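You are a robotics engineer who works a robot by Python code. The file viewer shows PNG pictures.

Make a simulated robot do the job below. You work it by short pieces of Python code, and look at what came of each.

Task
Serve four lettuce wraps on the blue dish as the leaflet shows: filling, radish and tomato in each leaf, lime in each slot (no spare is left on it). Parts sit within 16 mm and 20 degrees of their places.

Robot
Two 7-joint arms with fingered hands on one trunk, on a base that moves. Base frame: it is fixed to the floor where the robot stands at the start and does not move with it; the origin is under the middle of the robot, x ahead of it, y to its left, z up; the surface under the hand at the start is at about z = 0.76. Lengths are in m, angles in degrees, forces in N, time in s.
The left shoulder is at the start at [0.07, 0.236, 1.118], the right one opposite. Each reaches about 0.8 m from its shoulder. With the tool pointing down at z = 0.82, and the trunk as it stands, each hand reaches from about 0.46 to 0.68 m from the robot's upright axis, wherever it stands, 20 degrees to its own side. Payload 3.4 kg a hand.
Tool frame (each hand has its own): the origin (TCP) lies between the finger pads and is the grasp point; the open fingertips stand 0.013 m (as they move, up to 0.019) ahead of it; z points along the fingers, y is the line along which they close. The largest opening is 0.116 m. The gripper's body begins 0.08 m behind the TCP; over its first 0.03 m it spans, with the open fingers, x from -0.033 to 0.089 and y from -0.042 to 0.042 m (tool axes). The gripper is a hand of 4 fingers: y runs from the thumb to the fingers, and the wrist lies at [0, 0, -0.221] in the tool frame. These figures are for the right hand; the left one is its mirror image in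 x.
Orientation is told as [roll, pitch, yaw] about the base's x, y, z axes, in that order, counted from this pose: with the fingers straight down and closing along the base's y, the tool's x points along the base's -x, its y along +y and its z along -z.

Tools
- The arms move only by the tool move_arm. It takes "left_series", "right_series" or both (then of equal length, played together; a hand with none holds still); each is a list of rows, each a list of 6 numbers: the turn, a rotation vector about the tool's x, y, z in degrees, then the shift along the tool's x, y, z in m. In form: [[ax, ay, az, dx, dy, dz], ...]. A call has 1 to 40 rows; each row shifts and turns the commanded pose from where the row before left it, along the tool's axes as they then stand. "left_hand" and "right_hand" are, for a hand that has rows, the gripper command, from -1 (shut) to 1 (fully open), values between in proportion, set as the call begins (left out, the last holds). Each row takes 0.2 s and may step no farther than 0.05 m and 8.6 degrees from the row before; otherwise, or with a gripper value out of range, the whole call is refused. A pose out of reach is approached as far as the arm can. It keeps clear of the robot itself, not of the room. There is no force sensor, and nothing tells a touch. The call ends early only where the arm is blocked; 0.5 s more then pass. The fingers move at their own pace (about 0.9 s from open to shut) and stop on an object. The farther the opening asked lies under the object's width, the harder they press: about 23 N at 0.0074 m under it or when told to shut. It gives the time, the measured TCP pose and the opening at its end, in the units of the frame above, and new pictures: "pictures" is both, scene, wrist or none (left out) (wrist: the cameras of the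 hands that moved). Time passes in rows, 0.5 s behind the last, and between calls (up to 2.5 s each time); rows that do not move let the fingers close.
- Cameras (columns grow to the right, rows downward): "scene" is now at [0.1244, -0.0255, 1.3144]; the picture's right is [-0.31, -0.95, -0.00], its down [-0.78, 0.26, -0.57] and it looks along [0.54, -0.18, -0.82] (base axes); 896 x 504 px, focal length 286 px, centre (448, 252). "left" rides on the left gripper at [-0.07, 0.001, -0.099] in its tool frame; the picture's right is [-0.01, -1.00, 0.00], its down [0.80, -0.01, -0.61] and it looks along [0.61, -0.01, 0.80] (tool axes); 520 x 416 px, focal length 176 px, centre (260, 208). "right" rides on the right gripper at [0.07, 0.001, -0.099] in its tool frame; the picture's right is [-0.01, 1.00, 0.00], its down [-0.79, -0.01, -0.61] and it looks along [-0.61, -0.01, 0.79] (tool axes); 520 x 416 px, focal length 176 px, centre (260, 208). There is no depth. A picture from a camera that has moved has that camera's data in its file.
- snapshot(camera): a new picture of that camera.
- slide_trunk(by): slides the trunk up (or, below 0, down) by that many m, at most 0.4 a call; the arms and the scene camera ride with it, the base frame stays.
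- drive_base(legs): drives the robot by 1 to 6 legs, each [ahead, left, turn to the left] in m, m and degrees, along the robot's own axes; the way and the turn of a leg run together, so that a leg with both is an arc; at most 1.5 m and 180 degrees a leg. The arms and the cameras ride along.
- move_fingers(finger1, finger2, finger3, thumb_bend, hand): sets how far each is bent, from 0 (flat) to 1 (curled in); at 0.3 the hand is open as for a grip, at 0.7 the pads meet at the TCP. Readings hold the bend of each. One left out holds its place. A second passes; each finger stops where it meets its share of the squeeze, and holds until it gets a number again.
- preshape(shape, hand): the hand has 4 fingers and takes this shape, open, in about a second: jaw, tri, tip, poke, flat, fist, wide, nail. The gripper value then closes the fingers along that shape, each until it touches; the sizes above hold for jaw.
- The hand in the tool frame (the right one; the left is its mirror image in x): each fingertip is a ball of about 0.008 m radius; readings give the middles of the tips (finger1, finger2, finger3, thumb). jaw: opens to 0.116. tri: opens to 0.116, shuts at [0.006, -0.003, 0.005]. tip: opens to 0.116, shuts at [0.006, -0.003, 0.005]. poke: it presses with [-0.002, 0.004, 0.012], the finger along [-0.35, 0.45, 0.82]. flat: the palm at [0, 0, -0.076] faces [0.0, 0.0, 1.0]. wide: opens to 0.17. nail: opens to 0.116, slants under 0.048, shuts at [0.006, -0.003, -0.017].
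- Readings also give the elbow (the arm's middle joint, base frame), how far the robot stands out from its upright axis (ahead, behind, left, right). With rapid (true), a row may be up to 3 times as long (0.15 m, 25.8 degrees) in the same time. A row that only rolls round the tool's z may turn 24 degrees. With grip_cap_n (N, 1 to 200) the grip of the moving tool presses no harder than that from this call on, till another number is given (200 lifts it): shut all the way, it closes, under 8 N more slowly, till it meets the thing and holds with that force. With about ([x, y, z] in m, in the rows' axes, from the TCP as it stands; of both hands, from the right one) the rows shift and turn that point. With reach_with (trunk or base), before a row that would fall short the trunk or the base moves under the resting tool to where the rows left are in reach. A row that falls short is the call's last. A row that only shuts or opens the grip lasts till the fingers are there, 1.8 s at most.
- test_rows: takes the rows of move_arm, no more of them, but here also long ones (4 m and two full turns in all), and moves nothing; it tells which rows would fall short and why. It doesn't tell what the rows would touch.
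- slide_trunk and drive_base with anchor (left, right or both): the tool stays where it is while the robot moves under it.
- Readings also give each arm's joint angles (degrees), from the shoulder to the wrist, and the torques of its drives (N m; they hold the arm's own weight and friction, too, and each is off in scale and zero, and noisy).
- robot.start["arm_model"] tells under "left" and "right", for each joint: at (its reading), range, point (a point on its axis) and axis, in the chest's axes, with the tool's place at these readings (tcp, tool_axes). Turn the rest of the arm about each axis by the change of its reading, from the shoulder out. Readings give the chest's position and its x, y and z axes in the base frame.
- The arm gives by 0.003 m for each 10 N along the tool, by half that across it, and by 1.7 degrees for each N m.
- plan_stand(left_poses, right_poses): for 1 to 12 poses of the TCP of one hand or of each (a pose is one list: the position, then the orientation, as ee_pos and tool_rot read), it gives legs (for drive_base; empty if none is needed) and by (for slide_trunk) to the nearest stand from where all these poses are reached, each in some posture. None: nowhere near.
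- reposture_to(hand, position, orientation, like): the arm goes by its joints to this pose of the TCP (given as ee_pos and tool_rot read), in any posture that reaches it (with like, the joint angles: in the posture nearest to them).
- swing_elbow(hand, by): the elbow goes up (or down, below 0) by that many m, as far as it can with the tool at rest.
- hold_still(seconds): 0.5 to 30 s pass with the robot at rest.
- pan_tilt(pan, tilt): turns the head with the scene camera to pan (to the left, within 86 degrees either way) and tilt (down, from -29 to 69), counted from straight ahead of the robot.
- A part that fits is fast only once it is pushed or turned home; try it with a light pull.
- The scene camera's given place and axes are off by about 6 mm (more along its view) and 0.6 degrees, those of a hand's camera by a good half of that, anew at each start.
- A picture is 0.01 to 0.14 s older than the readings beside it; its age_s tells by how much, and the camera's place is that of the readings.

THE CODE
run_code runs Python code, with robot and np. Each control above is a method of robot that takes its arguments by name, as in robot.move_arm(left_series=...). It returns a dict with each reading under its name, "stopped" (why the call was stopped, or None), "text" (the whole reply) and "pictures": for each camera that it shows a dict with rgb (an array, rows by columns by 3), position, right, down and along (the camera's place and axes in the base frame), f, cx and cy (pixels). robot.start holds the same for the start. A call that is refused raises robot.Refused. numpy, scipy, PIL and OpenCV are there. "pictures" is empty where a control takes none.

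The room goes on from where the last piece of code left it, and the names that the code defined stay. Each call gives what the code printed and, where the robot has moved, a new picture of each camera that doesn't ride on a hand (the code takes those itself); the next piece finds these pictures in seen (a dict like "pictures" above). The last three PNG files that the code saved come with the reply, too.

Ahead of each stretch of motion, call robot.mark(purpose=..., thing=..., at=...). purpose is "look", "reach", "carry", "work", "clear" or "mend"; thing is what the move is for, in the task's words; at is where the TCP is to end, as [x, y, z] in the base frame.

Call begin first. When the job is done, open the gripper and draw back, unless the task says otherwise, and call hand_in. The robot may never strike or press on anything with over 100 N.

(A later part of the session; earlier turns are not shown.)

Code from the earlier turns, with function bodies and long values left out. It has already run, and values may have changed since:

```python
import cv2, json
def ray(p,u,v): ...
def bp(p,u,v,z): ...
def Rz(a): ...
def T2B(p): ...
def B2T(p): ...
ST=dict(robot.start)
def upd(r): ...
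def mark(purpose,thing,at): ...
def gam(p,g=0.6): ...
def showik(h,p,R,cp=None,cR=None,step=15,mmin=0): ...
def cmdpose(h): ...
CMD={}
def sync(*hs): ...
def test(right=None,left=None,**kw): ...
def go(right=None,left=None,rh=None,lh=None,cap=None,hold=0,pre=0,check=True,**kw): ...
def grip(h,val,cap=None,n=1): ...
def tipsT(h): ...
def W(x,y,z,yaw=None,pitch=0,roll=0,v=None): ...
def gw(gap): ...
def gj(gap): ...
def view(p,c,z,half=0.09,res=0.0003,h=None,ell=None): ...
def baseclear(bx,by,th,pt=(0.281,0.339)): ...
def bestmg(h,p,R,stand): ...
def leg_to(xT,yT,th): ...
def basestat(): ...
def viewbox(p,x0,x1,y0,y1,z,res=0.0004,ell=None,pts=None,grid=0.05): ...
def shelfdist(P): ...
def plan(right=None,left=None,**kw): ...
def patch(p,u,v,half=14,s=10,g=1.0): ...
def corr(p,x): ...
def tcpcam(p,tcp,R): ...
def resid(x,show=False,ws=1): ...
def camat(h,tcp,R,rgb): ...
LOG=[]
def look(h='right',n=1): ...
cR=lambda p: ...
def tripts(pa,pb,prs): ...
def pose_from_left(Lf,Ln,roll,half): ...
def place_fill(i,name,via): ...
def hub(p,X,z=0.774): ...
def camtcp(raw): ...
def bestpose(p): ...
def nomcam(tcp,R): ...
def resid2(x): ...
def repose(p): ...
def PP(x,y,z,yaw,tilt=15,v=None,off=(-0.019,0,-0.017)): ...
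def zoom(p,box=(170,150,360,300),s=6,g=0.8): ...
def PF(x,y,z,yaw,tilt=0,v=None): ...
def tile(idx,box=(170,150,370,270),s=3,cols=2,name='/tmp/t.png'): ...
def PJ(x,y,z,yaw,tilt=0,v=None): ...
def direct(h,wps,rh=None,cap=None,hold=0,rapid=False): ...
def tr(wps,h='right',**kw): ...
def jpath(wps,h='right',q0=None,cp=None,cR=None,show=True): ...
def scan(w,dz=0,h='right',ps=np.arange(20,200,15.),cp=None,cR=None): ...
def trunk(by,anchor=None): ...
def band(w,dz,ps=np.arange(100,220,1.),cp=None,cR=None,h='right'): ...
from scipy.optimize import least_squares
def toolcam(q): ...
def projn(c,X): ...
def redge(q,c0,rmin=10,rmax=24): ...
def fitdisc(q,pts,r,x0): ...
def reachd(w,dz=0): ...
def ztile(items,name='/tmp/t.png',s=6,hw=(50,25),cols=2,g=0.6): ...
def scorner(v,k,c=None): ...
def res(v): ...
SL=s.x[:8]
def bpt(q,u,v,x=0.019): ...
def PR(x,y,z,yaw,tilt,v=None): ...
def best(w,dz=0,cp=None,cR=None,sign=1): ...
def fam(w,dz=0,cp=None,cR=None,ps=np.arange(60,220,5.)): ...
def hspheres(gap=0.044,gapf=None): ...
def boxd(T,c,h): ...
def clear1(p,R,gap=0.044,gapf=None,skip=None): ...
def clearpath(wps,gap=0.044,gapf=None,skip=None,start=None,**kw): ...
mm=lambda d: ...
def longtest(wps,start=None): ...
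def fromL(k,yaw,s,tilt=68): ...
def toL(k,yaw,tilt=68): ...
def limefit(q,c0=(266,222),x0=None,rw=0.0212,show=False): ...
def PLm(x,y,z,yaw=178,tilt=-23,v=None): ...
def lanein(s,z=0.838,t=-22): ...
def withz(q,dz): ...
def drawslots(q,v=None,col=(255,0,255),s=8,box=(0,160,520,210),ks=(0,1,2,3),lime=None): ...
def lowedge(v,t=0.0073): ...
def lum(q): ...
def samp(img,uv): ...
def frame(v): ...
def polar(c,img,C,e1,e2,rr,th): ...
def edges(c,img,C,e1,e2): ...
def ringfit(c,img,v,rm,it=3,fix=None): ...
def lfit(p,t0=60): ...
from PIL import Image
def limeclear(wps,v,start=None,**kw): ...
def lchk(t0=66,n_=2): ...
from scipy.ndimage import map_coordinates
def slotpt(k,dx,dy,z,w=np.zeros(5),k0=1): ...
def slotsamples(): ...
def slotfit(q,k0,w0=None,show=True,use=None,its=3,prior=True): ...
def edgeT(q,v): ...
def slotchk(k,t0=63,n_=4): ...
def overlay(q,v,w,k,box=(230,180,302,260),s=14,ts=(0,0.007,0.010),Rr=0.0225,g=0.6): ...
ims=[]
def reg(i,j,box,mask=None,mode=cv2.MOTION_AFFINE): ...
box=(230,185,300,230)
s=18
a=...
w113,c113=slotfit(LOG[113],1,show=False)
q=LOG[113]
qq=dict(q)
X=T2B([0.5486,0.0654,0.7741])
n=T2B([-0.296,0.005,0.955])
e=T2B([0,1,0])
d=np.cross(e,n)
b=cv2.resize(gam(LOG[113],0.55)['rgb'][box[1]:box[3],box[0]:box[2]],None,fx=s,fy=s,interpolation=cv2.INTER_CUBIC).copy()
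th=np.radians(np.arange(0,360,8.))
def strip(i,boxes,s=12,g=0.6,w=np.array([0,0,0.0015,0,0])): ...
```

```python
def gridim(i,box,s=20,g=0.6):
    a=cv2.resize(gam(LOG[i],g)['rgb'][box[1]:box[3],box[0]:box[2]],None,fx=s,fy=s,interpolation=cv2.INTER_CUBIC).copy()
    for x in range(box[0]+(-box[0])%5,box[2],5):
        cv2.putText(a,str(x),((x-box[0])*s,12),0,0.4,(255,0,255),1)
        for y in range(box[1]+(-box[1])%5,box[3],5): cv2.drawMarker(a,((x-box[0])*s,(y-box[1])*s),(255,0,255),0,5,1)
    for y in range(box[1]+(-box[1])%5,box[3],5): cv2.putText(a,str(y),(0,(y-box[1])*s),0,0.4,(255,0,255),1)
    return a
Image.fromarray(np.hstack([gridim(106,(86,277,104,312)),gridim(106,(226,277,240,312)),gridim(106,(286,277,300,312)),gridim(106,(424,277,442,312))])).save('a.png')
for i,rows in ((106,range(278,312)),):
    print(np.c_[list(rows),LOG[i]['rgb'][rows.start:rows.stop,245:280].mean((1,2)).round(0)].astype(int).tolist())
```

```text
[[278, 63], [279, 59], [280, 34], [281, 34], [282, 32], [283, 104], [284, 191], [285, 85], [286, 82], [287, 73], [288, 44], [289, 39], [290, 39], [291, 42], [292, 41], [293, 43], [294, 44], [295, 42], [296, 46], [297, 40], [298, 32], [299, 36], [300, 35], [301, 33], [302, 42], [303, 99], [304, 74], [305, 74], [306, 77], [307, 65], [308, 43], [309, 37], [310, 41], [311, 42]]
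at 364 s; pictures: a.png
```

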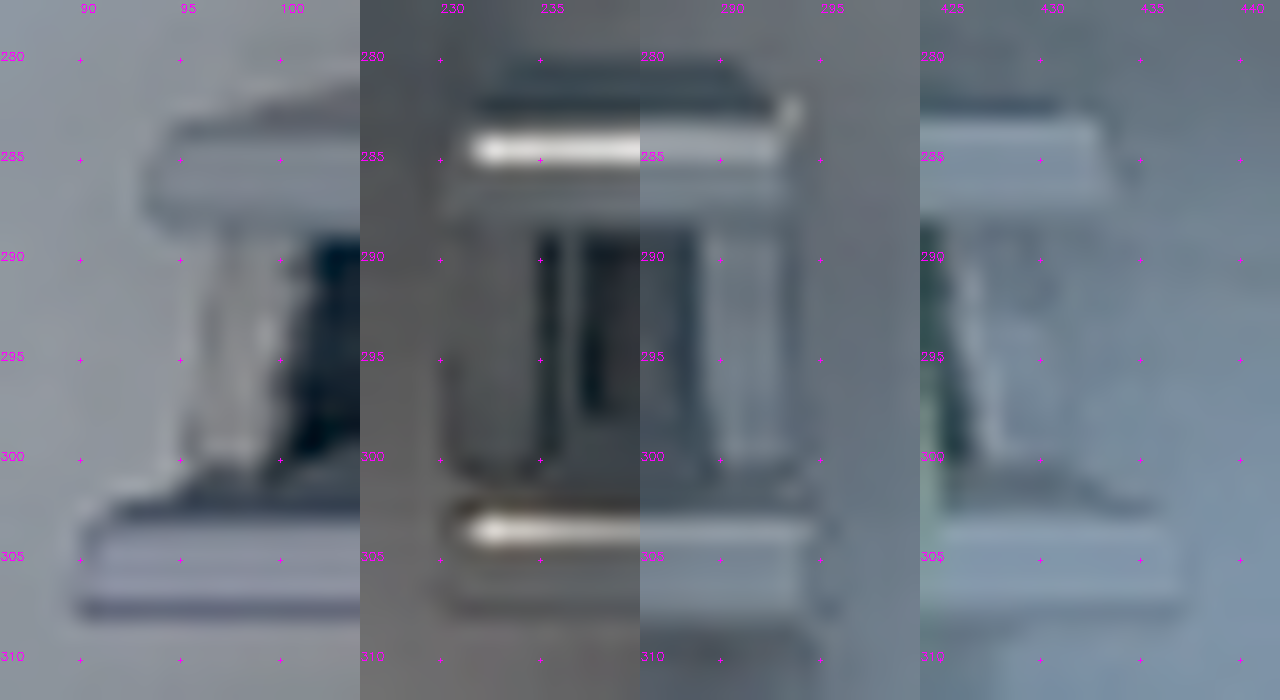

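```python
g_,tw,L,z0,z1=SL[3:8];h=(g_+tw)/2
q=LOG[106]
obs=[((0,-h,-L/2),(93.3,286.0)),((0,h,-L/2),(89.7,305.5)),((2,-h,L/2),(434.0,285.6)),((2,h,L/2),(437.5,305.3))]
def res(w): return np.concatenate([projn(q,slotpt(k,dx,dy,z1,w,1))[0]-uv for (k,dx,dy),uv in obs]+[[w[3]/0.01,w[4]/0.01]])
s=least_squares(res,np.zeros(5),x_scale=[1e-3]*3+[0.01]*2);w106=s.x;print('w106',(1000*w106[:3]).round(2),np.degrees(w106[3:]).round(2),s.fun.round(2))
for row in (283.3,288.1,302.9,307.9): print(row,B2T(bp(q,262,row,z1+w106[2])).round(4))
P,R=q['cmd']
vs=[ringfit(toolcam(q),lum(q),np.array([*(R.T@(T2B([0.539,0.0657,0.768])-P)),np.radians(t0),0]),0.0199,it=5) for t0 in (49,)]
X=B2T(P+R@vs[0][0][:3]);print('lime top by ring, slot frame',(X-w106[:3]).round(4),np.degrees(vs[0][0][3:]).round(1),vs[0][3])
hub106=projn(q,T2B(X))[0];print(hub106)
w104,_=slotfit(LOG[104],1,show=False)
def rayT(q,uv,w): return B2T(q['position'])-w[:3],B2T(ray(q,*uv))
def tri2(rs):
    A=np.zeros((3,3));b=np.zeros(3)
    for o,d in rs:
        d=d/np.linalg.norm(d);M=np.eye(3)-np.outer(d,d);A+=M;b+=M@o
    return np.linalg.solve(A,b)
Xt=tri2([rayT(q,hub106,w106),rayT(LOG[104],(262.6,217.7),w104)]);print('triangulated',Xt.round(4))
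o=rayT(q,hub106,w106)[0];print('scale',np.linalg.norm(Xt-o)/np.linalg.norm(X-w106[:3]-o))
# same for the leaning slice, 115 and 113
q=LOG[115]
obs=[((0,-h,-L/2),(107.25,265.3)),((0,h,-L/2),(105.25,282.5)),((1,-h,-L/2),(232.3,264.9)),((1,h,L/2),(290.6,282.0)),((1,h,-L/2),(231.9,282.0)),((1,-h,L/2),(290.2,264.9))]
s=least_squares(res,np.zeros(5),x_scale=[1e-3]*3+[0.01]*2);w115=s.x;print('w115',(1000*w115[:3]).round(2),np.degrees(w115[3:]).round(2),s.fun.round(2))
X=np.array([0.5486,0.0654,0.7756]);hub=projn(q,T2B(X))[0];Xt=tri2([rayT(q,hub,w115),rayT(LOG[113],(262.0,215.4),w113)]);o=rayT(q,hub,w115)[0]
print((X-w115[:3]).round(4),Xt.round(4),'scale',np.linalg.norm(Xt-o)/np.linalg.norm(X-w115[:3]-o))
```

```text
w106 [-2.4   0.93  3.09] [-0.    0.02] [-0.06 -0.04  0.06  0.02 -0.04  0.04  0.04 -0.02 -0.01  0.03]
283.3 [0.5887 0.0626 0.7877]
288.1 [0.592  0.0624 0.7877]
302.9 [0.602  0.0621 0.7877]
307.9 [0.6053 0.0619 0.7877]
lime top by ring, slot frame [0.5411 0.0647 0.7695] [52.1  3.5] 0.07575039916823956
[263.05227172 218.99612823]
{'0fo': (7, -0.01), '0fi': (6, -0.2), '0R': (2, -0.12), '1fo': (17, 0.04), '1fi': (17, -0.39), '1ni': (17, 0.34), '1L': (8, 0.0), '1R': (8, 0.05), '2fo': (16, 0.04), '2fi': (14, -0.28), '2ni': (7, 0.07), '3fo': (11, 0.07), '3fi': (13, -0.22), '3ni': (17, 0.12)}
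mouth in cmd frame [0.5986 0.0627 0.7867] w [-0.91  0.42  2.09] [-0.3   0.36]
triangulated [0.5409 0.0647 0.7679]
scale 1.0104921752855485
w115 [-2.91 -0.    2.39] [0.03 0.1 ] [-0.25  0.07  0.14 -0.18  0.07  0.06 -0.12  0.    0.18 -0.06 -0.03  0.11
  0.06  0.17]
[0.5515 0.0654 0.7732] [0.5515 0.0654 0.7734] scale 0.9985206042417654
at 364 s; pictures: none, as the robot has not moved
```

```python
P,R=CMD['right']
wps=[(P+np.array([0,0,-0.0025]),R)]
mark('carry','lime slice into slot 2',wps[-1][0])
direct('right',wps)
q,v,c=slotchk(1,61)
print(reg(123,124,(249,206,283,237),mode=cv2.MOTION_EUCLIDEAN))
```

```text
R T=[0.6199, 0.0648, 0.8005] rpyT=[0.3, -25.6, 177.7] gap=0.0820 q=[46, 61, -72, 78, -85, 80, -39] psi=92 elbowT=[0.535, -0.15, 1.134] clear=0.141 chestT=[0.103, 0.097, 1.239] t=364.3
   err mm [ 0.6  2.7 -1.5] tips [[0.0192, 0.0492, 0.0046], [-0.0189, 0.0288, 0.005], [-0.0186, -0.0276, 0.0051], [0.0179, -0.0472, 0.0048]]
cam place - cmd, mm [ 1.3  1.1 -1.4]
lime top centre [-19.62   1.68   1.82] tilt [59.3  0.4] res 0.04
mid - balls: n -2.50 d -3.05 y 1.65 [[-0.0189, 0.0288, 0.005], [-0.0186, -0.0276, 0.0051]]
{'0fo': (11, 0.03), '0ni': (4, 0.23), '0fi': (5, -0.39), '0R': (4, -0.0), '1fo': (10, 0.62), '1fi': (9, -0.33), '1ni': (4, -0.14), '1L': (9, -0.03), '1R': (9, -0.03), '2fo': (11, -0.04), '2fi': (9, -0.17), '2ni': (3, -0.01), '2L': (3, -0.01), '3fo': (12, 0.03), '3fi': (13, -0.12), '3ni': (17, 0.12)}
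mouth in cmd frame [0.5979 0.0626 0.7861] w [-1.6   0.36  1.47] [0.13 0.59]
edge [0.5992 0.0611 0.7861] normal [ 0.995 -0.042  0.091] edge - mouth mm [ 1.36 -1.44  0.02]
Traceback (most recent call last):
  File "code183", line 6, in <module>
    print(reg(123,124,(249,206,283,237),mode=cv2.MOTION_EUCLIDEAN))
          ~~~^^^^^^^^^^^^^^^^^^^^^^^^^^^^^^^^^^^^^^^^^^^^^^^^^^^^^
  File "code178", line 10, in reg
    M=np.eye(2,3,dtype=np.float32);cc,M=cv2.findTransformECC(f(i),f(j),M,mode,(3,100,1e-6),mask,1)
                                        ~~~~~~~~~~~~~~~~~~~~^^^^^^^^^^^^^^^^^^^^^^^^^^^^^^^^^^^^^^
cv2.error: OpenCV(4.12.0) /io/opencv/modules/video/src/ecc.cpp:589: error: (-7:Iterations do not converge) The algorithm stopped before its convergence. The correlation is going to be minimized. Images may be uncorrelated or non-overlapped in function 'findTransformECC'
at 364 s; pictures: scene, a.png
```

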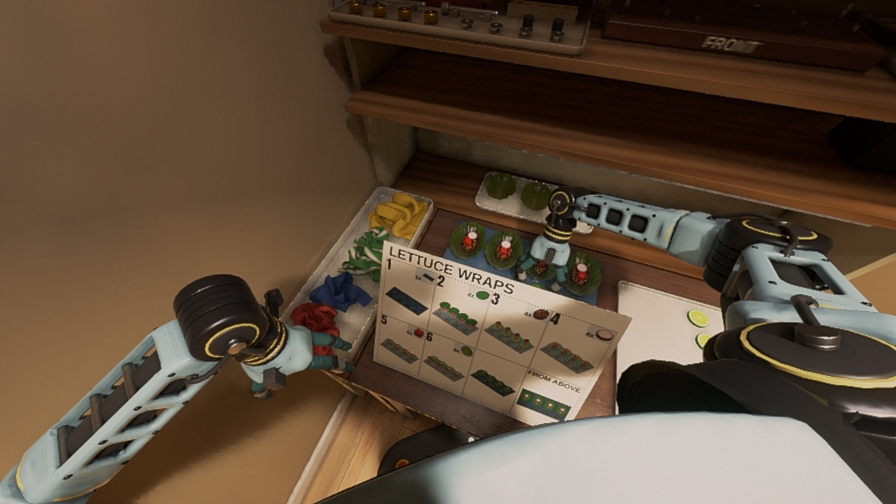

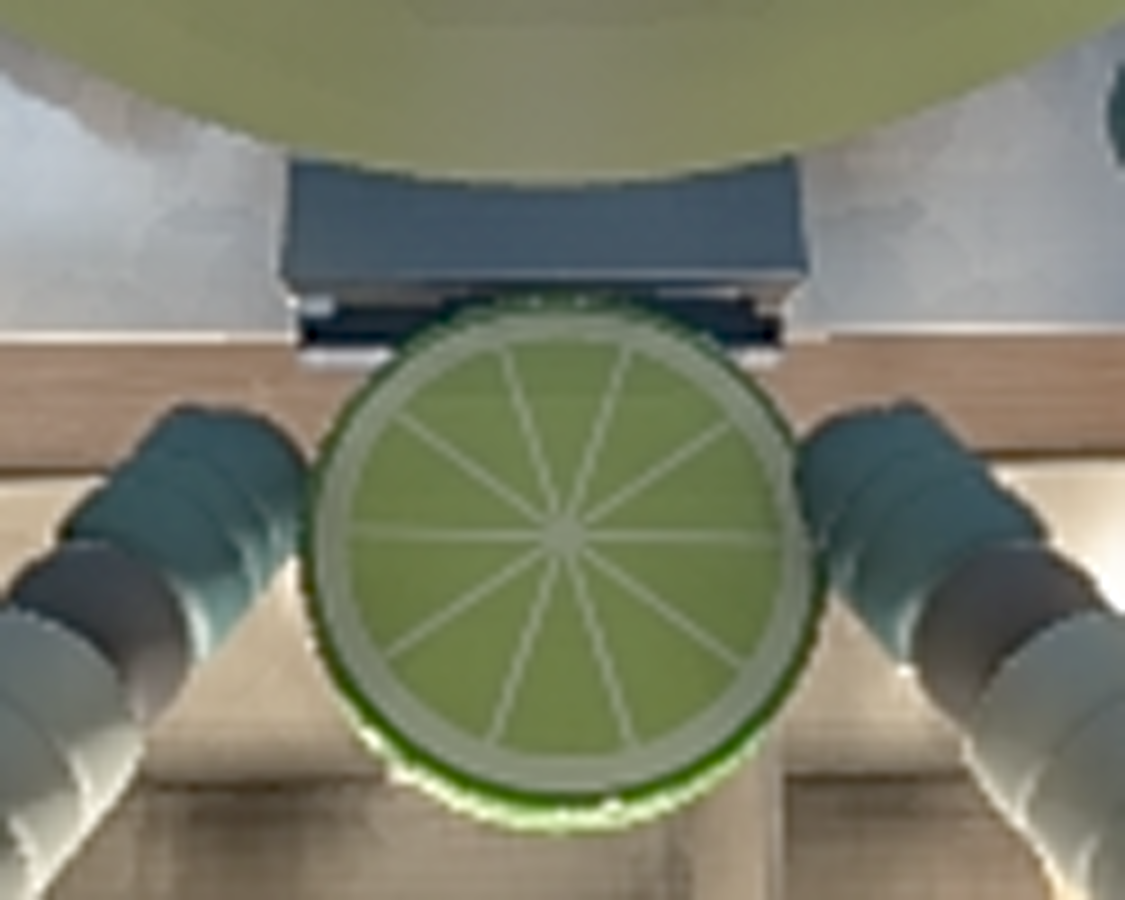

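```python
P,R=CMD['right'];ux=T2B(Rz(SL[2])@np.array([1.,0,0]))
wps=[(P-0.0018*ux,R),(P-0.0035*ux,R)]
mark('mend','lime slice off the wall top into slot 2',wps[-1][0])
direct('right',wps)
q,v,c=slotchk(1,57)
w_,_=slotfit(q,1,show=False)
Image.fromarray(overlay(q,v,w_,1,box=(230,185,302,265),ts=(0,0.008))).save('b.png')
```

```text
R T=[0.6165, 0.0638, 0.8005] rpyT=[0.2, -25.5, 177.9] gap=0.0820 q=[45, 61, -72, 79, -85, 80, -38] psi=93 elbowT=[0.531, -0.149, 1.138] clear=0.140 chestT=[0.103, 0.097, 1.239] t=365.2
   err mm [ 0.7  1.5 -1.5] tips [[0.0192, 0.0492, 0.0046], [-0.0188, 0.0275, 0.0048], [-0.0186, -0.0276, 0.0051], [0.0179, -0.0472, 0.0048]]
cam place - cmd, mm [ 0.7  0.9 -2.3]
lime top centre [-19.36   1.     0.92] tilt [54.7  0.1] res 0.03
mid - balls: n -1.54 d -3.54 y 1.00 [[-0.0188, 0.0275, 0.0048], [-0.0186, -0.0276, 0.0051]]
{'0fo': (14, 0.03), '0ni': (4, 0.07), '0fi': (7, -0.2), '0R': (4, -0.01), '1fo': (12, 0.27), '1fi': (13, -0.61), '1ni': (5, 0.46), '1L': (9, 0.07), '1R': (8, -0.01), '2fo': (13, 0.03), '2fi': (11, -0.16), '2ni': (6, 0.06), '2L': (4, -0.02), '3fo': (10, -0.0), '3fi': (12, -0.08), '3ni': (17, 0.08)}
mouth in cmd frame [0.5979 0.0625 0.7867] w [-1.56  0.22  2.06] [0.03 0.58]
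edge [0.5981 0.0618 0.7868] normal [ 0.985 -0.036  0.17 ] edge - mouth mm [ 0.24 -0.62  0.07]
{'0fo': (14, 0.03), '0ni': (4, 0.07), '0fi': (7, -0.2), '0R': (4, -0.01), '1fo': (12, 0.27), '1fi': (13, -0.61), '1ni': (5, 0.46), '1L': (9, 0.07), '1R': (8, -0.01), '2fo': (13, 0.03), '2fi': (11, -0.16), '2ni': (6, 0.06), '2L': (4, -0.02), '3fo': (10, -0.0), '3fi': (12, -0.08), '3ni': (17, 0.08)}
mouth in cmd frame [0.5979 0.0625 0.7867] w [-1.56  0.22  2.06] [0.03 0.58]
at 365 s; pictures: scene, a.png, b.png
```

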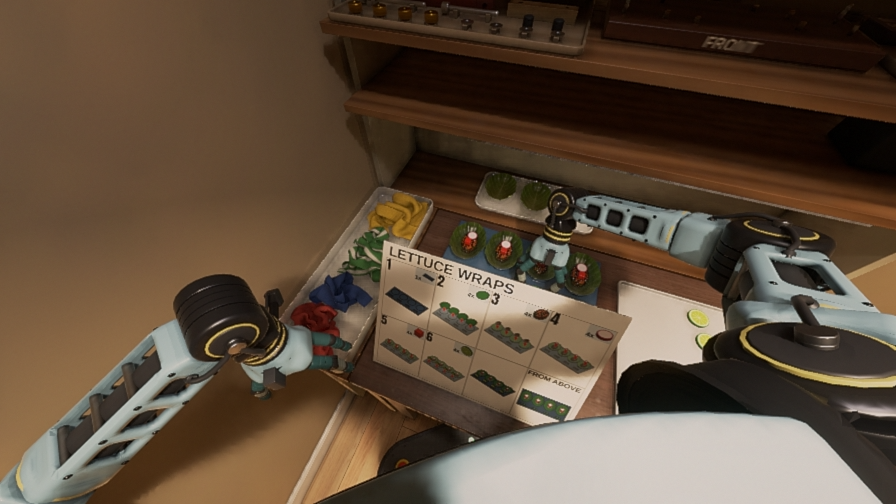

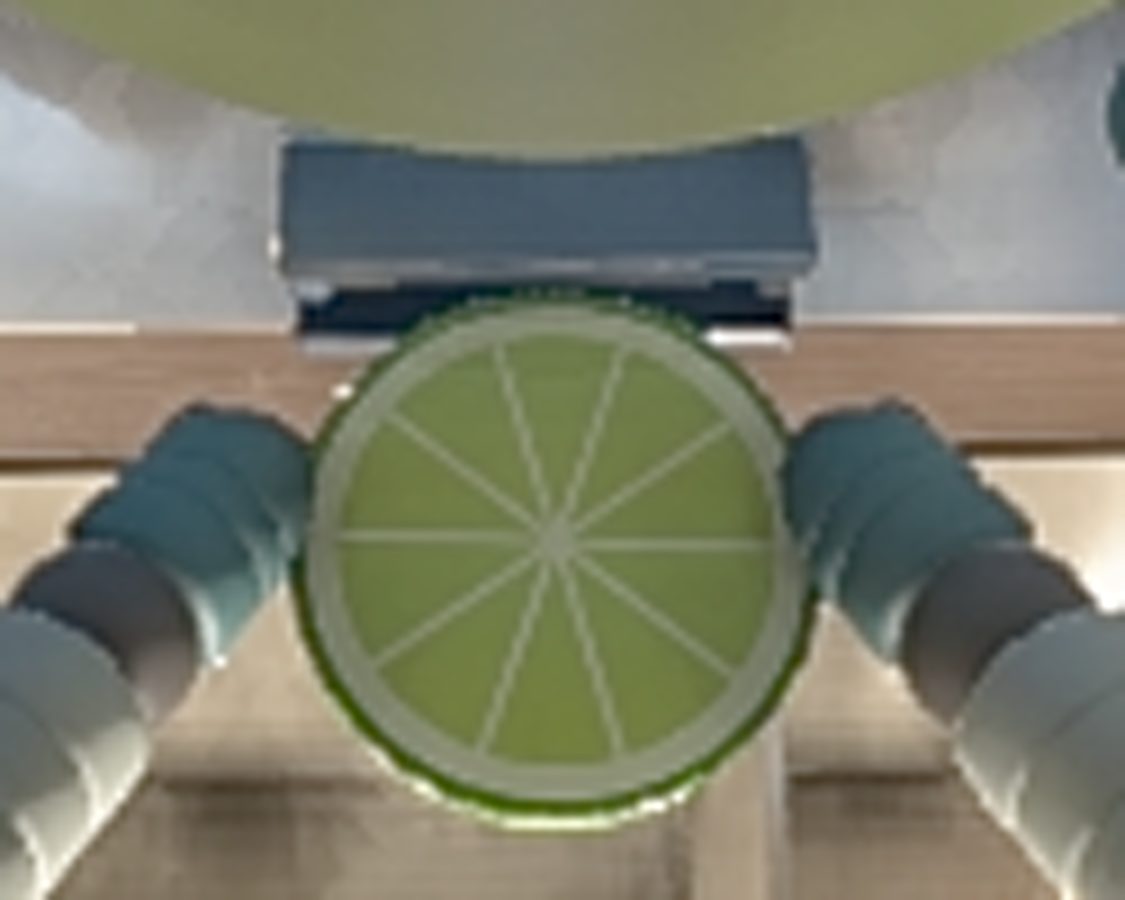

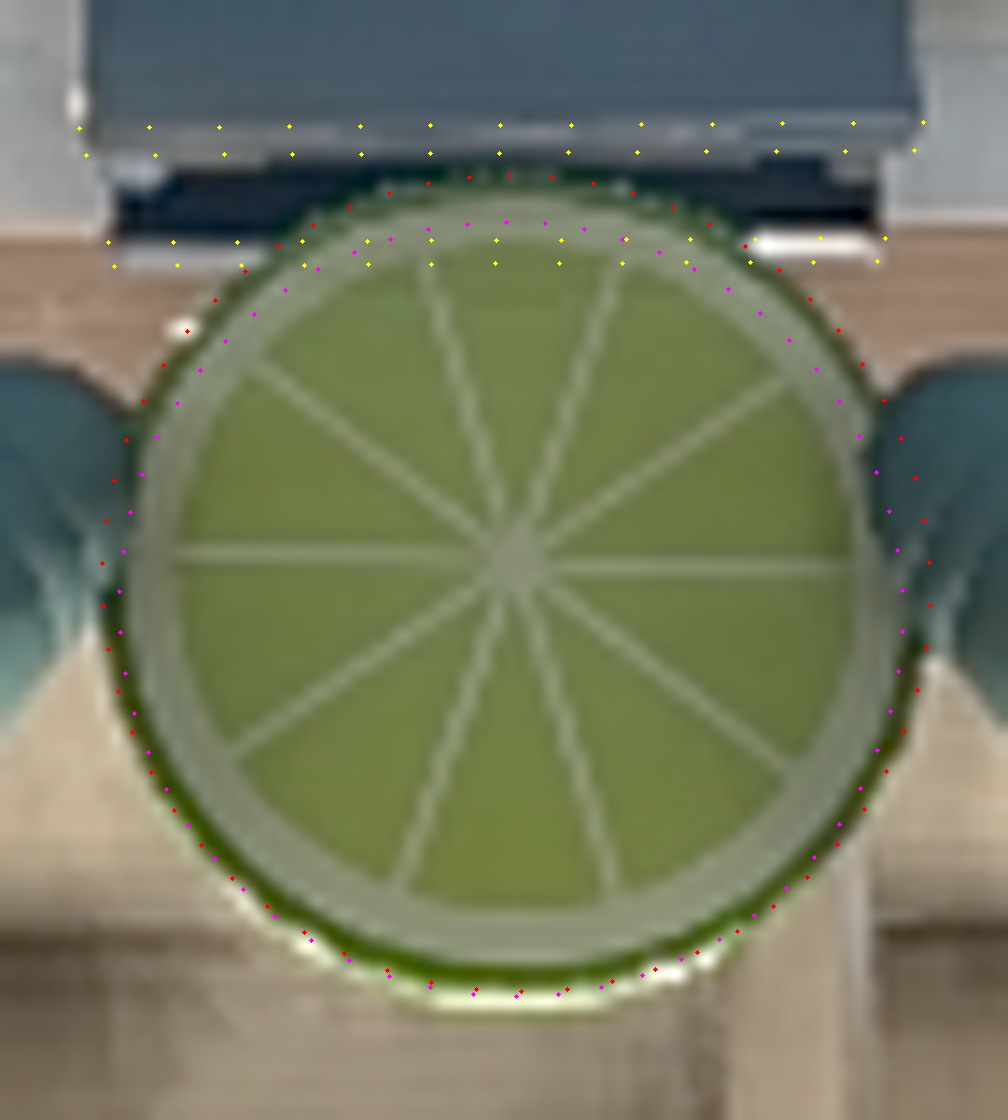

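```python
P,R=CMD['right']
wps=[(P+np.array([0,0,-0.0015]),R)]
mark('carry','lime slice into slot 2',wps[-1][0])
direct('right',wps)
q,v,c=slotchk(1,55)
w_,_=slotfit(q,1,show=False)
Image.fromarray(overlay(q,v,w_,1,box=(230,185,302,265),ts=(0,0.008))).save('b.png')
print(ST['right_bend'],ST['right_joint torques'])
```

```text
R T=[0.6155, 0.064, 0.7993] rpyT=[0.2, -25.5, 177.8] gap=0.0820 q=[45, 61, -72, 79, -85, 80, -38] psi=93 elbowT=[0.533, -0.149, 1.137] clear=0.140 chestT=[0.103, 0.097, 1.239] t=365.8
   err mm [-0.3  1.8 -1.2] tips [[0.0192, 0.0492, 0.0046], [-0.0188, 0.0275, 0.0048], [-0.0194, -0.027, 0.0048], [0.0179, -0.0472, 0.0048]]
cam place - cmd, mm [ 0.4  0.6 -3.3]
lime top centre [-19.89   1.21   1.53] tilt [53.4  0.2] res 0.04
mid - balls: n -2.24 d -3.32 y 1.20 [[-0.0188, 0.0275, 0.0048], [-0.0194, -0.027, 0.0048]]
{'0fo': (13, -0.13), '0fi': (8, -0.38), '0ni': (4, 0.05), '0R': (4, -0.01), '1fo': (15, 0.17), '1fi': (7, -0.59), '1ni': (3, 0.14), '1L': (9, 0.05), '1R': (8, -0.02), '2fo': (14, -0.01), '2fi': (11, -0.3), '2ni': (6, -0.11), '2L': (3, -0.03), '3fo': (9, 0.03), '3fi': (11, -0.1), '3ni': (17, 0.06)}
mouth in cmd frame [0.5986 0.0631 0.7865] w [-0.89  0.82  1.92] [0.06 0.6 ]
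edge [0.5979 0.0616 0.7849] normal [ 0.981 -0.038  0.192] edge - mouth mm [-0.62 -1.45 -1.59]
{'0fo': (13, -0.13), '0fi': (8, -0.38), '0ni': (4, 0.05), '0R': (4, -0.01), '1fo': (15, 0.17), '1fi': (7, -0.59), '1ni': (3, 0.14), '1L': (9, 0.05), '1R': (8, -0.02), '2fo': (14, -0.01), '2fi': (11, -0.3), '2ni': (6, -0.11), '2L': (3, -0.03), '3fo': (9, 0.03), '3fi': (11, -0.1), '3ni': (17, 0.06)}
mouth in cmd frame [0.5986 0.0631 0.7865] w [-0.89  0.82  1.92] [0.06 0.6 ]
[0.42, 0.57, 0.57, 0.41] [8.52, 5.75, 3.69, 0.87, 0.28, 0.15, -0.04]
at 366 s; pictures: scene, a.png, b.png
```

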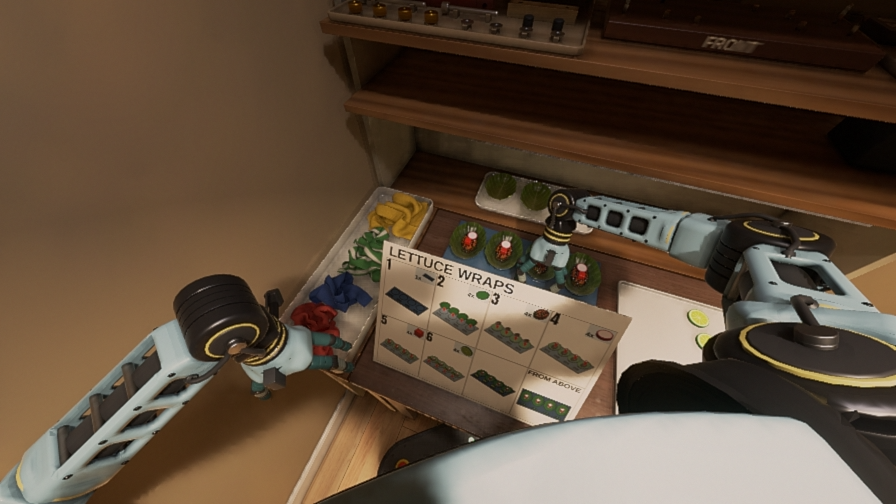

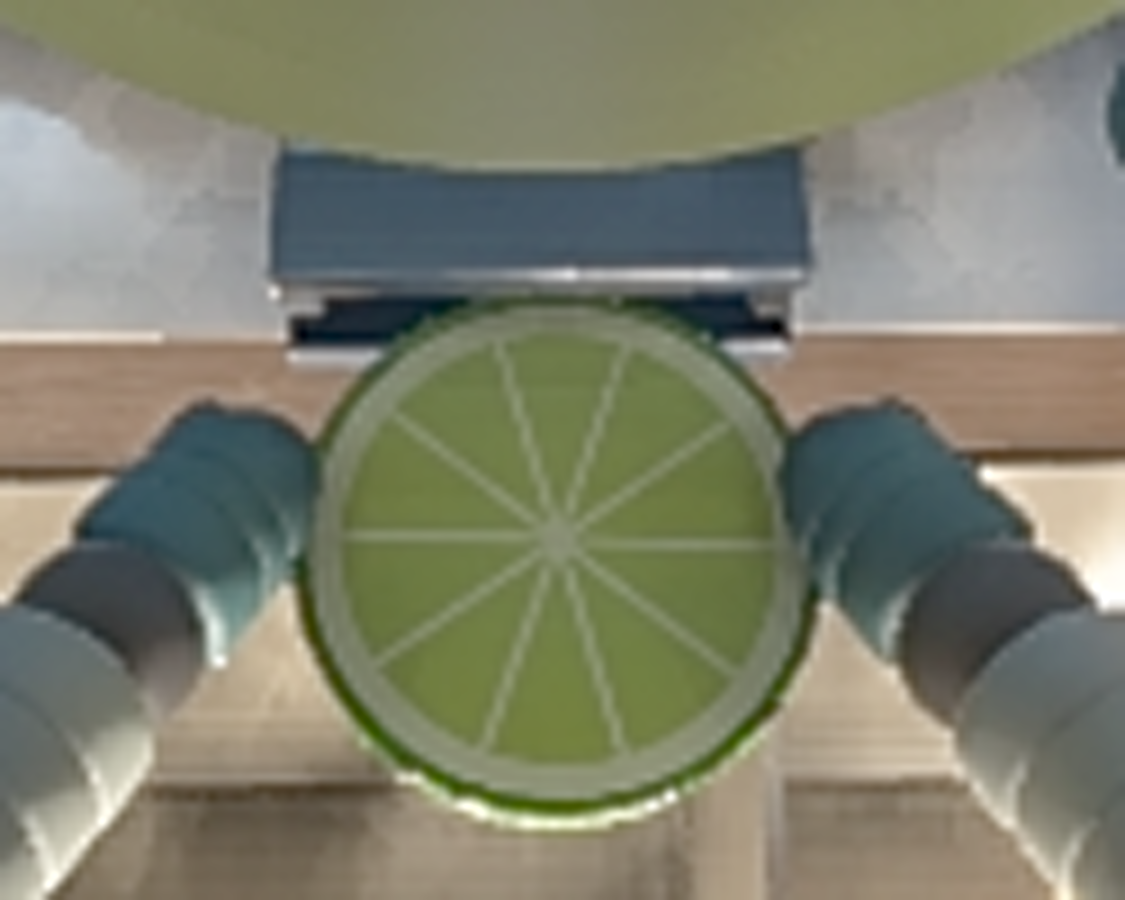

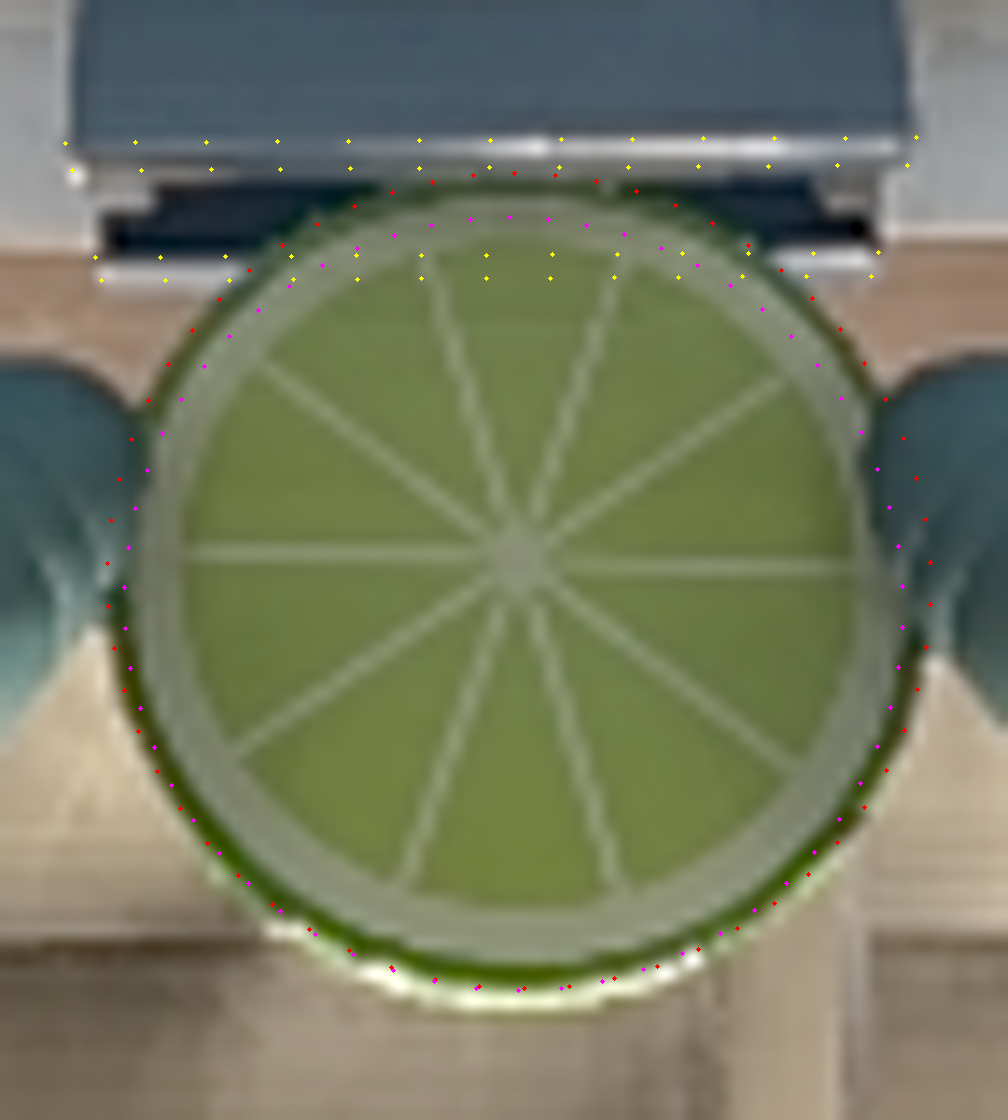

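```python
def prnow():
    P,R=CMD['right'];return B2T(P+R@np.array([-0.019,0,0.005]))
p0=prnow();print(p0.round(4))
wps=[PR(*(p0+np.array([0.0028*a,0.001*f,-0.0075*f])),178,-25.5+3.5*f) for a,f in ((0.25,0.33),(0.62,0.67),(1,1))]
print(clearpath(wps,0.039,0.08))
P,R=wps[-1];print('front tips',[B2T(P+R@np.array(t)).round(4) for t in ST['right_fingertips']])
mark('carry','lime slice into slot 2',wps[-1][0])
direct('right',wps)
q,v,c=slotchk(1,58)
```

```text
[0.5965 0.0629 0.8042]
({'floor': (3, 2), 'rim': (143, 2), 'lime': (303, 0), 'leaf': (6, 2), 'slot': (4, 2), 'stand': (1000, 0), 'leaflet': (81, 0), 'shelf': (35, 0)}, 3)
front tips [array([0.6331, 0.0135, 0.7828]), array([0.5986, 0.0364, 0.7968]), array([0.6   , 0.0909, 0.797 ]), array([0.6352, 0.1099, 0.7831])]
R T=[0.6185, 0.0656, 0.7917] rpyT=[-0.2, -22.6, 177.9] gap=0.0820 q=[45, 62, -72, 81, -87, 77, -37] psi=94 elbowT=[0.53, -0.155, 1.138] clear=0.138 chestT=[0.103, 0.097, 1.239] t=366.7
   err mm [-0.3  2.4 -2.5] tips [[0.0192, 0.0492, 0.0046], [-0.0188, 0.0275, 0.0048], [-0.0194, -0.027, 0.0048], [0.0179, -0.0472, 0.0048]]
cam place - cmd, mm [-1.2  0.6 -2.5]
lime top centre [-19.57   1.11   1.78] tilt [60.5 -0.6] res 0.05
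mid - balls: n -2.52 d -3.09 y 1.15 [[-0.0188, 0.0275, 0.0048], [-0.0194, -0.027, 0.0048]]
{'0fo': (9, 0.02), '0fi': (9, -0.07), '0R': (4, -0.08), '1fo': (14, -0.0), '1L': (9, -0.02), '1R': (5, 0.08), '2fo': (9, -0.18), '2fi': (7, -0.3), '2L': (3, -0.0), '3fo': (9, 0.02), '3fi': (11, -0.11), '3ni': (17, 0.16)}
mouth in cmd frame [0.5997 0.062  0.7861] w [ 0.27 -0.29  1.47] [-0.16  0.56]
edge [0.5993 0.0628 0.7771] normal [ 0.991 -0.024  0.131] edge - mouth mm [-0.48  0.81 -8.96]
at 367 s; pictures: scene, a.png
```

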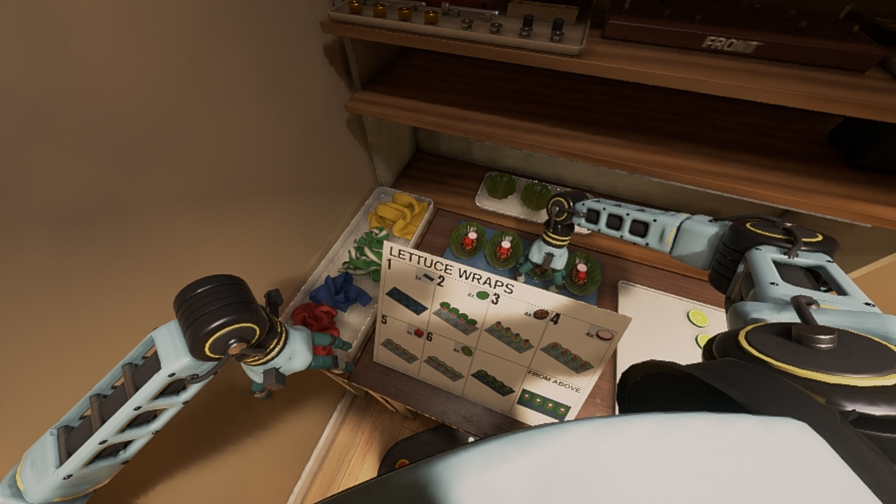

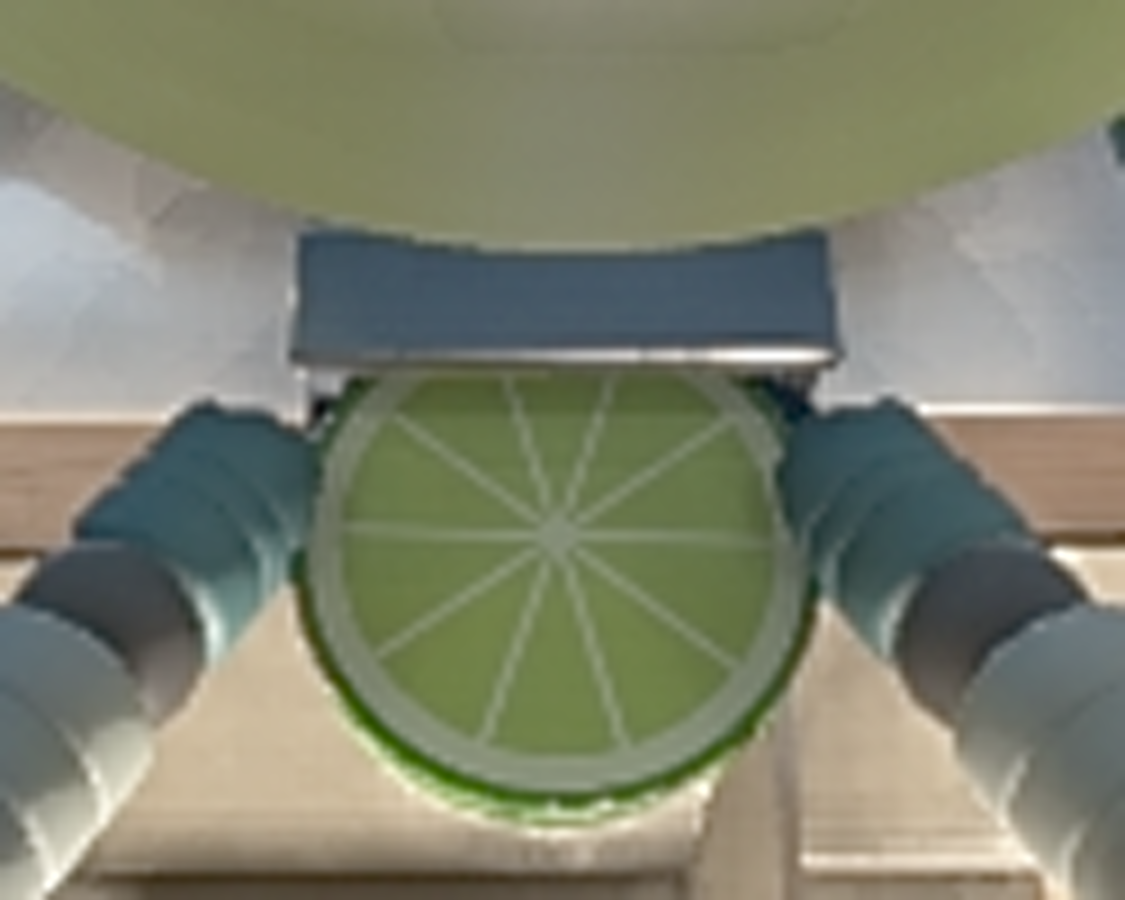

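```python
mark('clear','lime slice in slot 2',CMD['right'][0])
r=upd(robot.move_fingers(finger2=0.49,finger3=0.49,hand='right'))
print(ST['right_bend'],ST['right_fingertips'],ST['time_s'],r['stopped'])
q,v,c=slotchk(1,62)
```

```text
[0.42, 0.54, 0.55, 0.41] [[0.0192, 0.0492, 0.0046], [-0.0185, 0.0315, 0.0063], [-0.019, -0.0307, 0.0062], [0.0179, -0.0472, 0.0048]] 367.6 None
cam place - cmd, mm [-1.   0.4 -2.4]
lime top centre [-10.3    1.27  -5.05] tilt [81.  15.4] res 0.37
mid - balls: n 6.54 d -8.57 y 0.31 [[-0.0185, 0.0315, 0.0063], [-0.019, -0.0307, 0.0062]]
{'0fo': (5, 0.41), '0fi': (4, 0.37), '0R': (6, -0.09), '1fo': (12, -0.11), '1L': (9, 0.06), '1R': (6, 0.02), '2fo': (9, 0.21), '2fi': (7, 0.09), '2L': (4, -0.03), '3fo': (9, -0.03), '3fi': (11, -0.14), '3ni': (17, 0.04)}
mouth in cmd frame [0.5994 0.0622 0.7877] w [-0.03 -0.04  3.04] [-0.69  0.56]
edge [0.6025 0.0625 0.7817] normal [ 0.93  -0.298 -0.217] edge - mouth mm [ 3.02  0.44 -5.99]
at 368 s; pictures: scene, a.png
```

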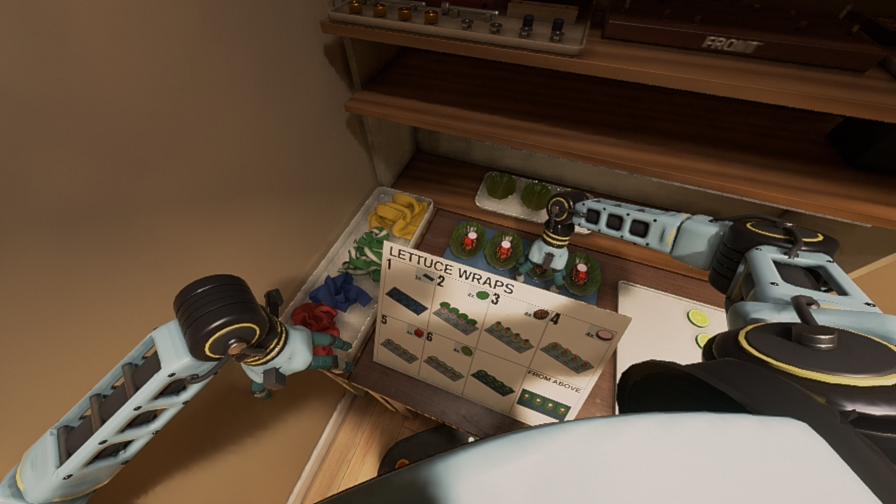

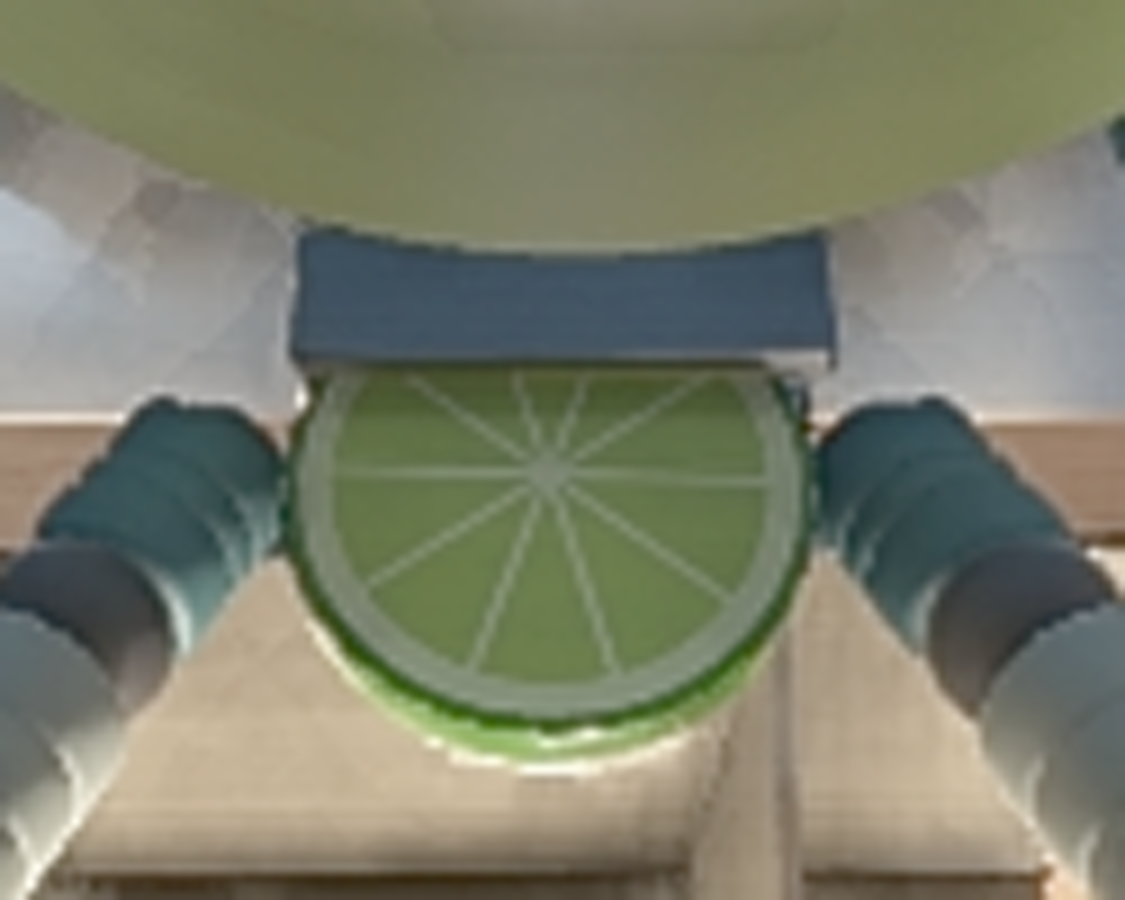

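```python
def ringpts(c,img,v):
    n,d,e=frame(v);E=edges(c,img,v[:3],d,e);E=E[E[:,3]>0.6*np.median(E[:,3])];r=(E[:,1]+E[:,2])/2
    X=v[:3]+r[:,None]*(np.cos(E[:,:1])*d+np.sin(E[:,:1])*e);return E,X
def hubpx(q,uv0):
    """centre of the spoke star: intersection of the spokes"""
    B=q['rgb'][...,2].astype(np.float32);c=np.array(uv0,float)
    for it in range(3):
        th=np.radians(np.arange(0,360,0.5));A=[];b=[]
        prof=lambda r:map_coordinates(B,[c[1]-.5+r*np.sin(th),c[0]-.5+r*np.cos(th)],order=3,mode='nearest')
        m=np.mean([prof(r) for r in np.arange(10,18,1.)],0);m=m-np.convolve(np.r_[m[-40:],m,m[:40]],np.ones(81)/81,'valid')
        pk=[k for k in range(720) if m[k]==np.take(m,range(k-40,k+41),mode='wrap').max() and m[k]>0.3*m.max()]
        for k in pk:
            u=np.array([np.cos(th[k]),np.sin(th[k])]);nn=np.array([-u[1],u[0]]);rr=np.arange(6,18.1,0.5);t=np.arange(-1.8,1.81,0.1);P=[]
            for r in rr:
                xy=c+r*u+t[:,None]*nn;p=map_coordinates(B,[xy[:,1]-.5,xy[:,0]-.5],order=1);p=np.maximum(0,p-(p.max()*0.35+p.min()*0.65));P.append((t*p).sum()/p.sum())
            A.append((th[k],np.polyfit(rr,P,1),np.mean(P),rr.mean()))
        # opposite spokes lie on one line through the hub
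        M=[];y=[]
        for i in range(len(A)):
            for j in range(i+1,len(A)):
                if abs(abs(A[i][0]-A[j][0])-np.pi)<0.15:
                    pt=lambda a:c+a[3]*np.array([np.cos(a[0]),np.sin(a[0])])+a[2]*np.array([-np.sin(a[0]),np.cos(a[0])])
                    p1,p2=pt(A[i]),pt(A[j]);u=(p2-p1)/np.linalg.norm(p2-p1);nn=np.array([-u[1],u[0]]);M.append(nn);y.append(nn@p1)
        c=np.linalg.lstsq(np.array(M),np.array(y),rcond=None)[0]
    return c,len(M)
def radprof(i,v):
    q=LOG[i];c=toolcam(q);n,d,e=frame(v);E=edges(c,lum(q),v[:3],d,e);r=(E[:,1]+E[:,2])/2
    return np.array([np.median(r[k*5:(k+1)*5]) for k in range(18)])*1000
v116=lfit(LOG[116],66)
for i in range(115+1,127):
    v=ringfit(toolcam(LOG[i]),lum(LOG[i]),np.array([-0.018,0,0.004,np.radians(62),0]),0.0199,it=5)[0]
    uv=projn(toolcam(LOG[i]),v[:3])[0];hb,k=hubpx(LOG[i],uv)
    print(i,'fit centre px',uv.round(2),'hub',hb.round(2),k,'tilt',np.degrees(v[3]).round(1),(radprof(i,v)-19.9).round(2).tolist())
```

```text
lime top centre [-15.96   0.08   2.92] tilt [66.5 -0.2] res 0.03
116 fit centre px [265.66 220.14] hub [265.63 220.01] 5 tilt 66.5 [-0.0, -0.03, -0.03, 0.05, 0.02, -0.0, -0.0, 0.02, -0.0, -0.03, -0.0, -0.03, -0.0, -0.03, 0.05, -0.03, 0.02, -0.0]
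117 fit centre px [265.81 219.86] hub [265.75 219.67] 5 tilt 65.2 [0.12, 0.02, -0.05, -0.03, 0.02, -0.0, -0.03, 0.02, -0.03, 0.02, -0.03, -0.03, -0.0, 0.1, -0.0, 0.02, -0.03, 0.02]
118 fit centre px [266.11 219.84] hub [266.05 219.6 ] 5 tilt 63.9 [0.1, -0.08, -0.08, 0.02, 0.05, -0.0, -0.0, -0.0, -0.03, 0.02, -0.03, -0.03, 0.05, 0.05, -0.0, 0.02, -0.05, 0.2]
119 fit centre px [266.11 219.83] hub [266.05 219.6 ] 5 tilt 64.0 [0.1, -0.03, -0.05, 0.02, 0.02, -0.0, -0.03, -0.0, -0.0, 0.05, -0.03, -0.05, 0.05, 0.05, -0.03, 0.02, -0.03, 0.22]
120 fit centre px [266.11 219.83] hub [266.05 219.61] 5 tilt 64.0 [0.12, -0.03, -0.05, -0.0, 0.02, 0.05, -0.0, -0.0, -0.03, 0.02, -0.05, -0.03, 0.02, 0.05, -0.03, -0.0, -0.05, 0.22]
121 fit centre px [266.   219.65] hub [265.95 219.43] 5 tilt 63.6 [-0.05, 0.02, -0.03, 0.02, 0.02, -0.03, 0.02, -0.03, 0.02, -0.0, -0.0, 0.05, -0.03, 0.05, -0.0, 0.02, -0.0, 0.05]
122 fit centre px [266.01 220.18] hub [265.95 219.98] 5 tilt 62.7 [-0.0, -0.0, -0.03, -0.0, -0.03, 0.02, -0.0, -0.0, -0.0, -0.05, 0.02, -0.0, 0.02, -0.03, -0.0, -0.08, -0.0, -0.0]
123 fit centre px [266.14 220.61] hub [266.09 220.42] 5 tilt 61.6 [0.1, 0.07, -0.03, -0.0, -0.03, -0.03, 0.07, 0.02, -0.03, -0.03, -0.0, 0.02, 0.02, -0.05, 0.05, -0.03, 0.07, -0.05]
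124 fit centre px [267.7  224.67] hub [267.62 224.47] 5 tilt 59.2 [-0.18, 0.1, -0.0, -0.03, 0.02, -0.03, 0.02, -0.03, 0.02, -0.0, 0.02, 0.02, 0.02, -0.15, -0.1, -0.0, 0.12, -0.05]
125 fit centre px [266.86 225.23] hub [266.8  225.07] 5 tilt 54.7 [-0.03, 0.07, -0.05, 0.02, -0.03, 0.02, 0.02, -0.03, -0.0, 0.02, -0.03, 0.02, 0.02, -0.38, -0.6, -0.0, -0.0, 0.07]
126 fit centre px [267.09 225.19] hub [267.01 224.96] 5 tilt 53.5 [-0.03, 0.02, 0.02, -0.05, -0.05, 0.02, 0.02, -0.0, 0.02, -0.0, -0.03, 0.05, -0.0, -0.45, -0.68, 0.02, 0.02, -0.08]
at 368 s; pictures: none, as the robot has not moved
```

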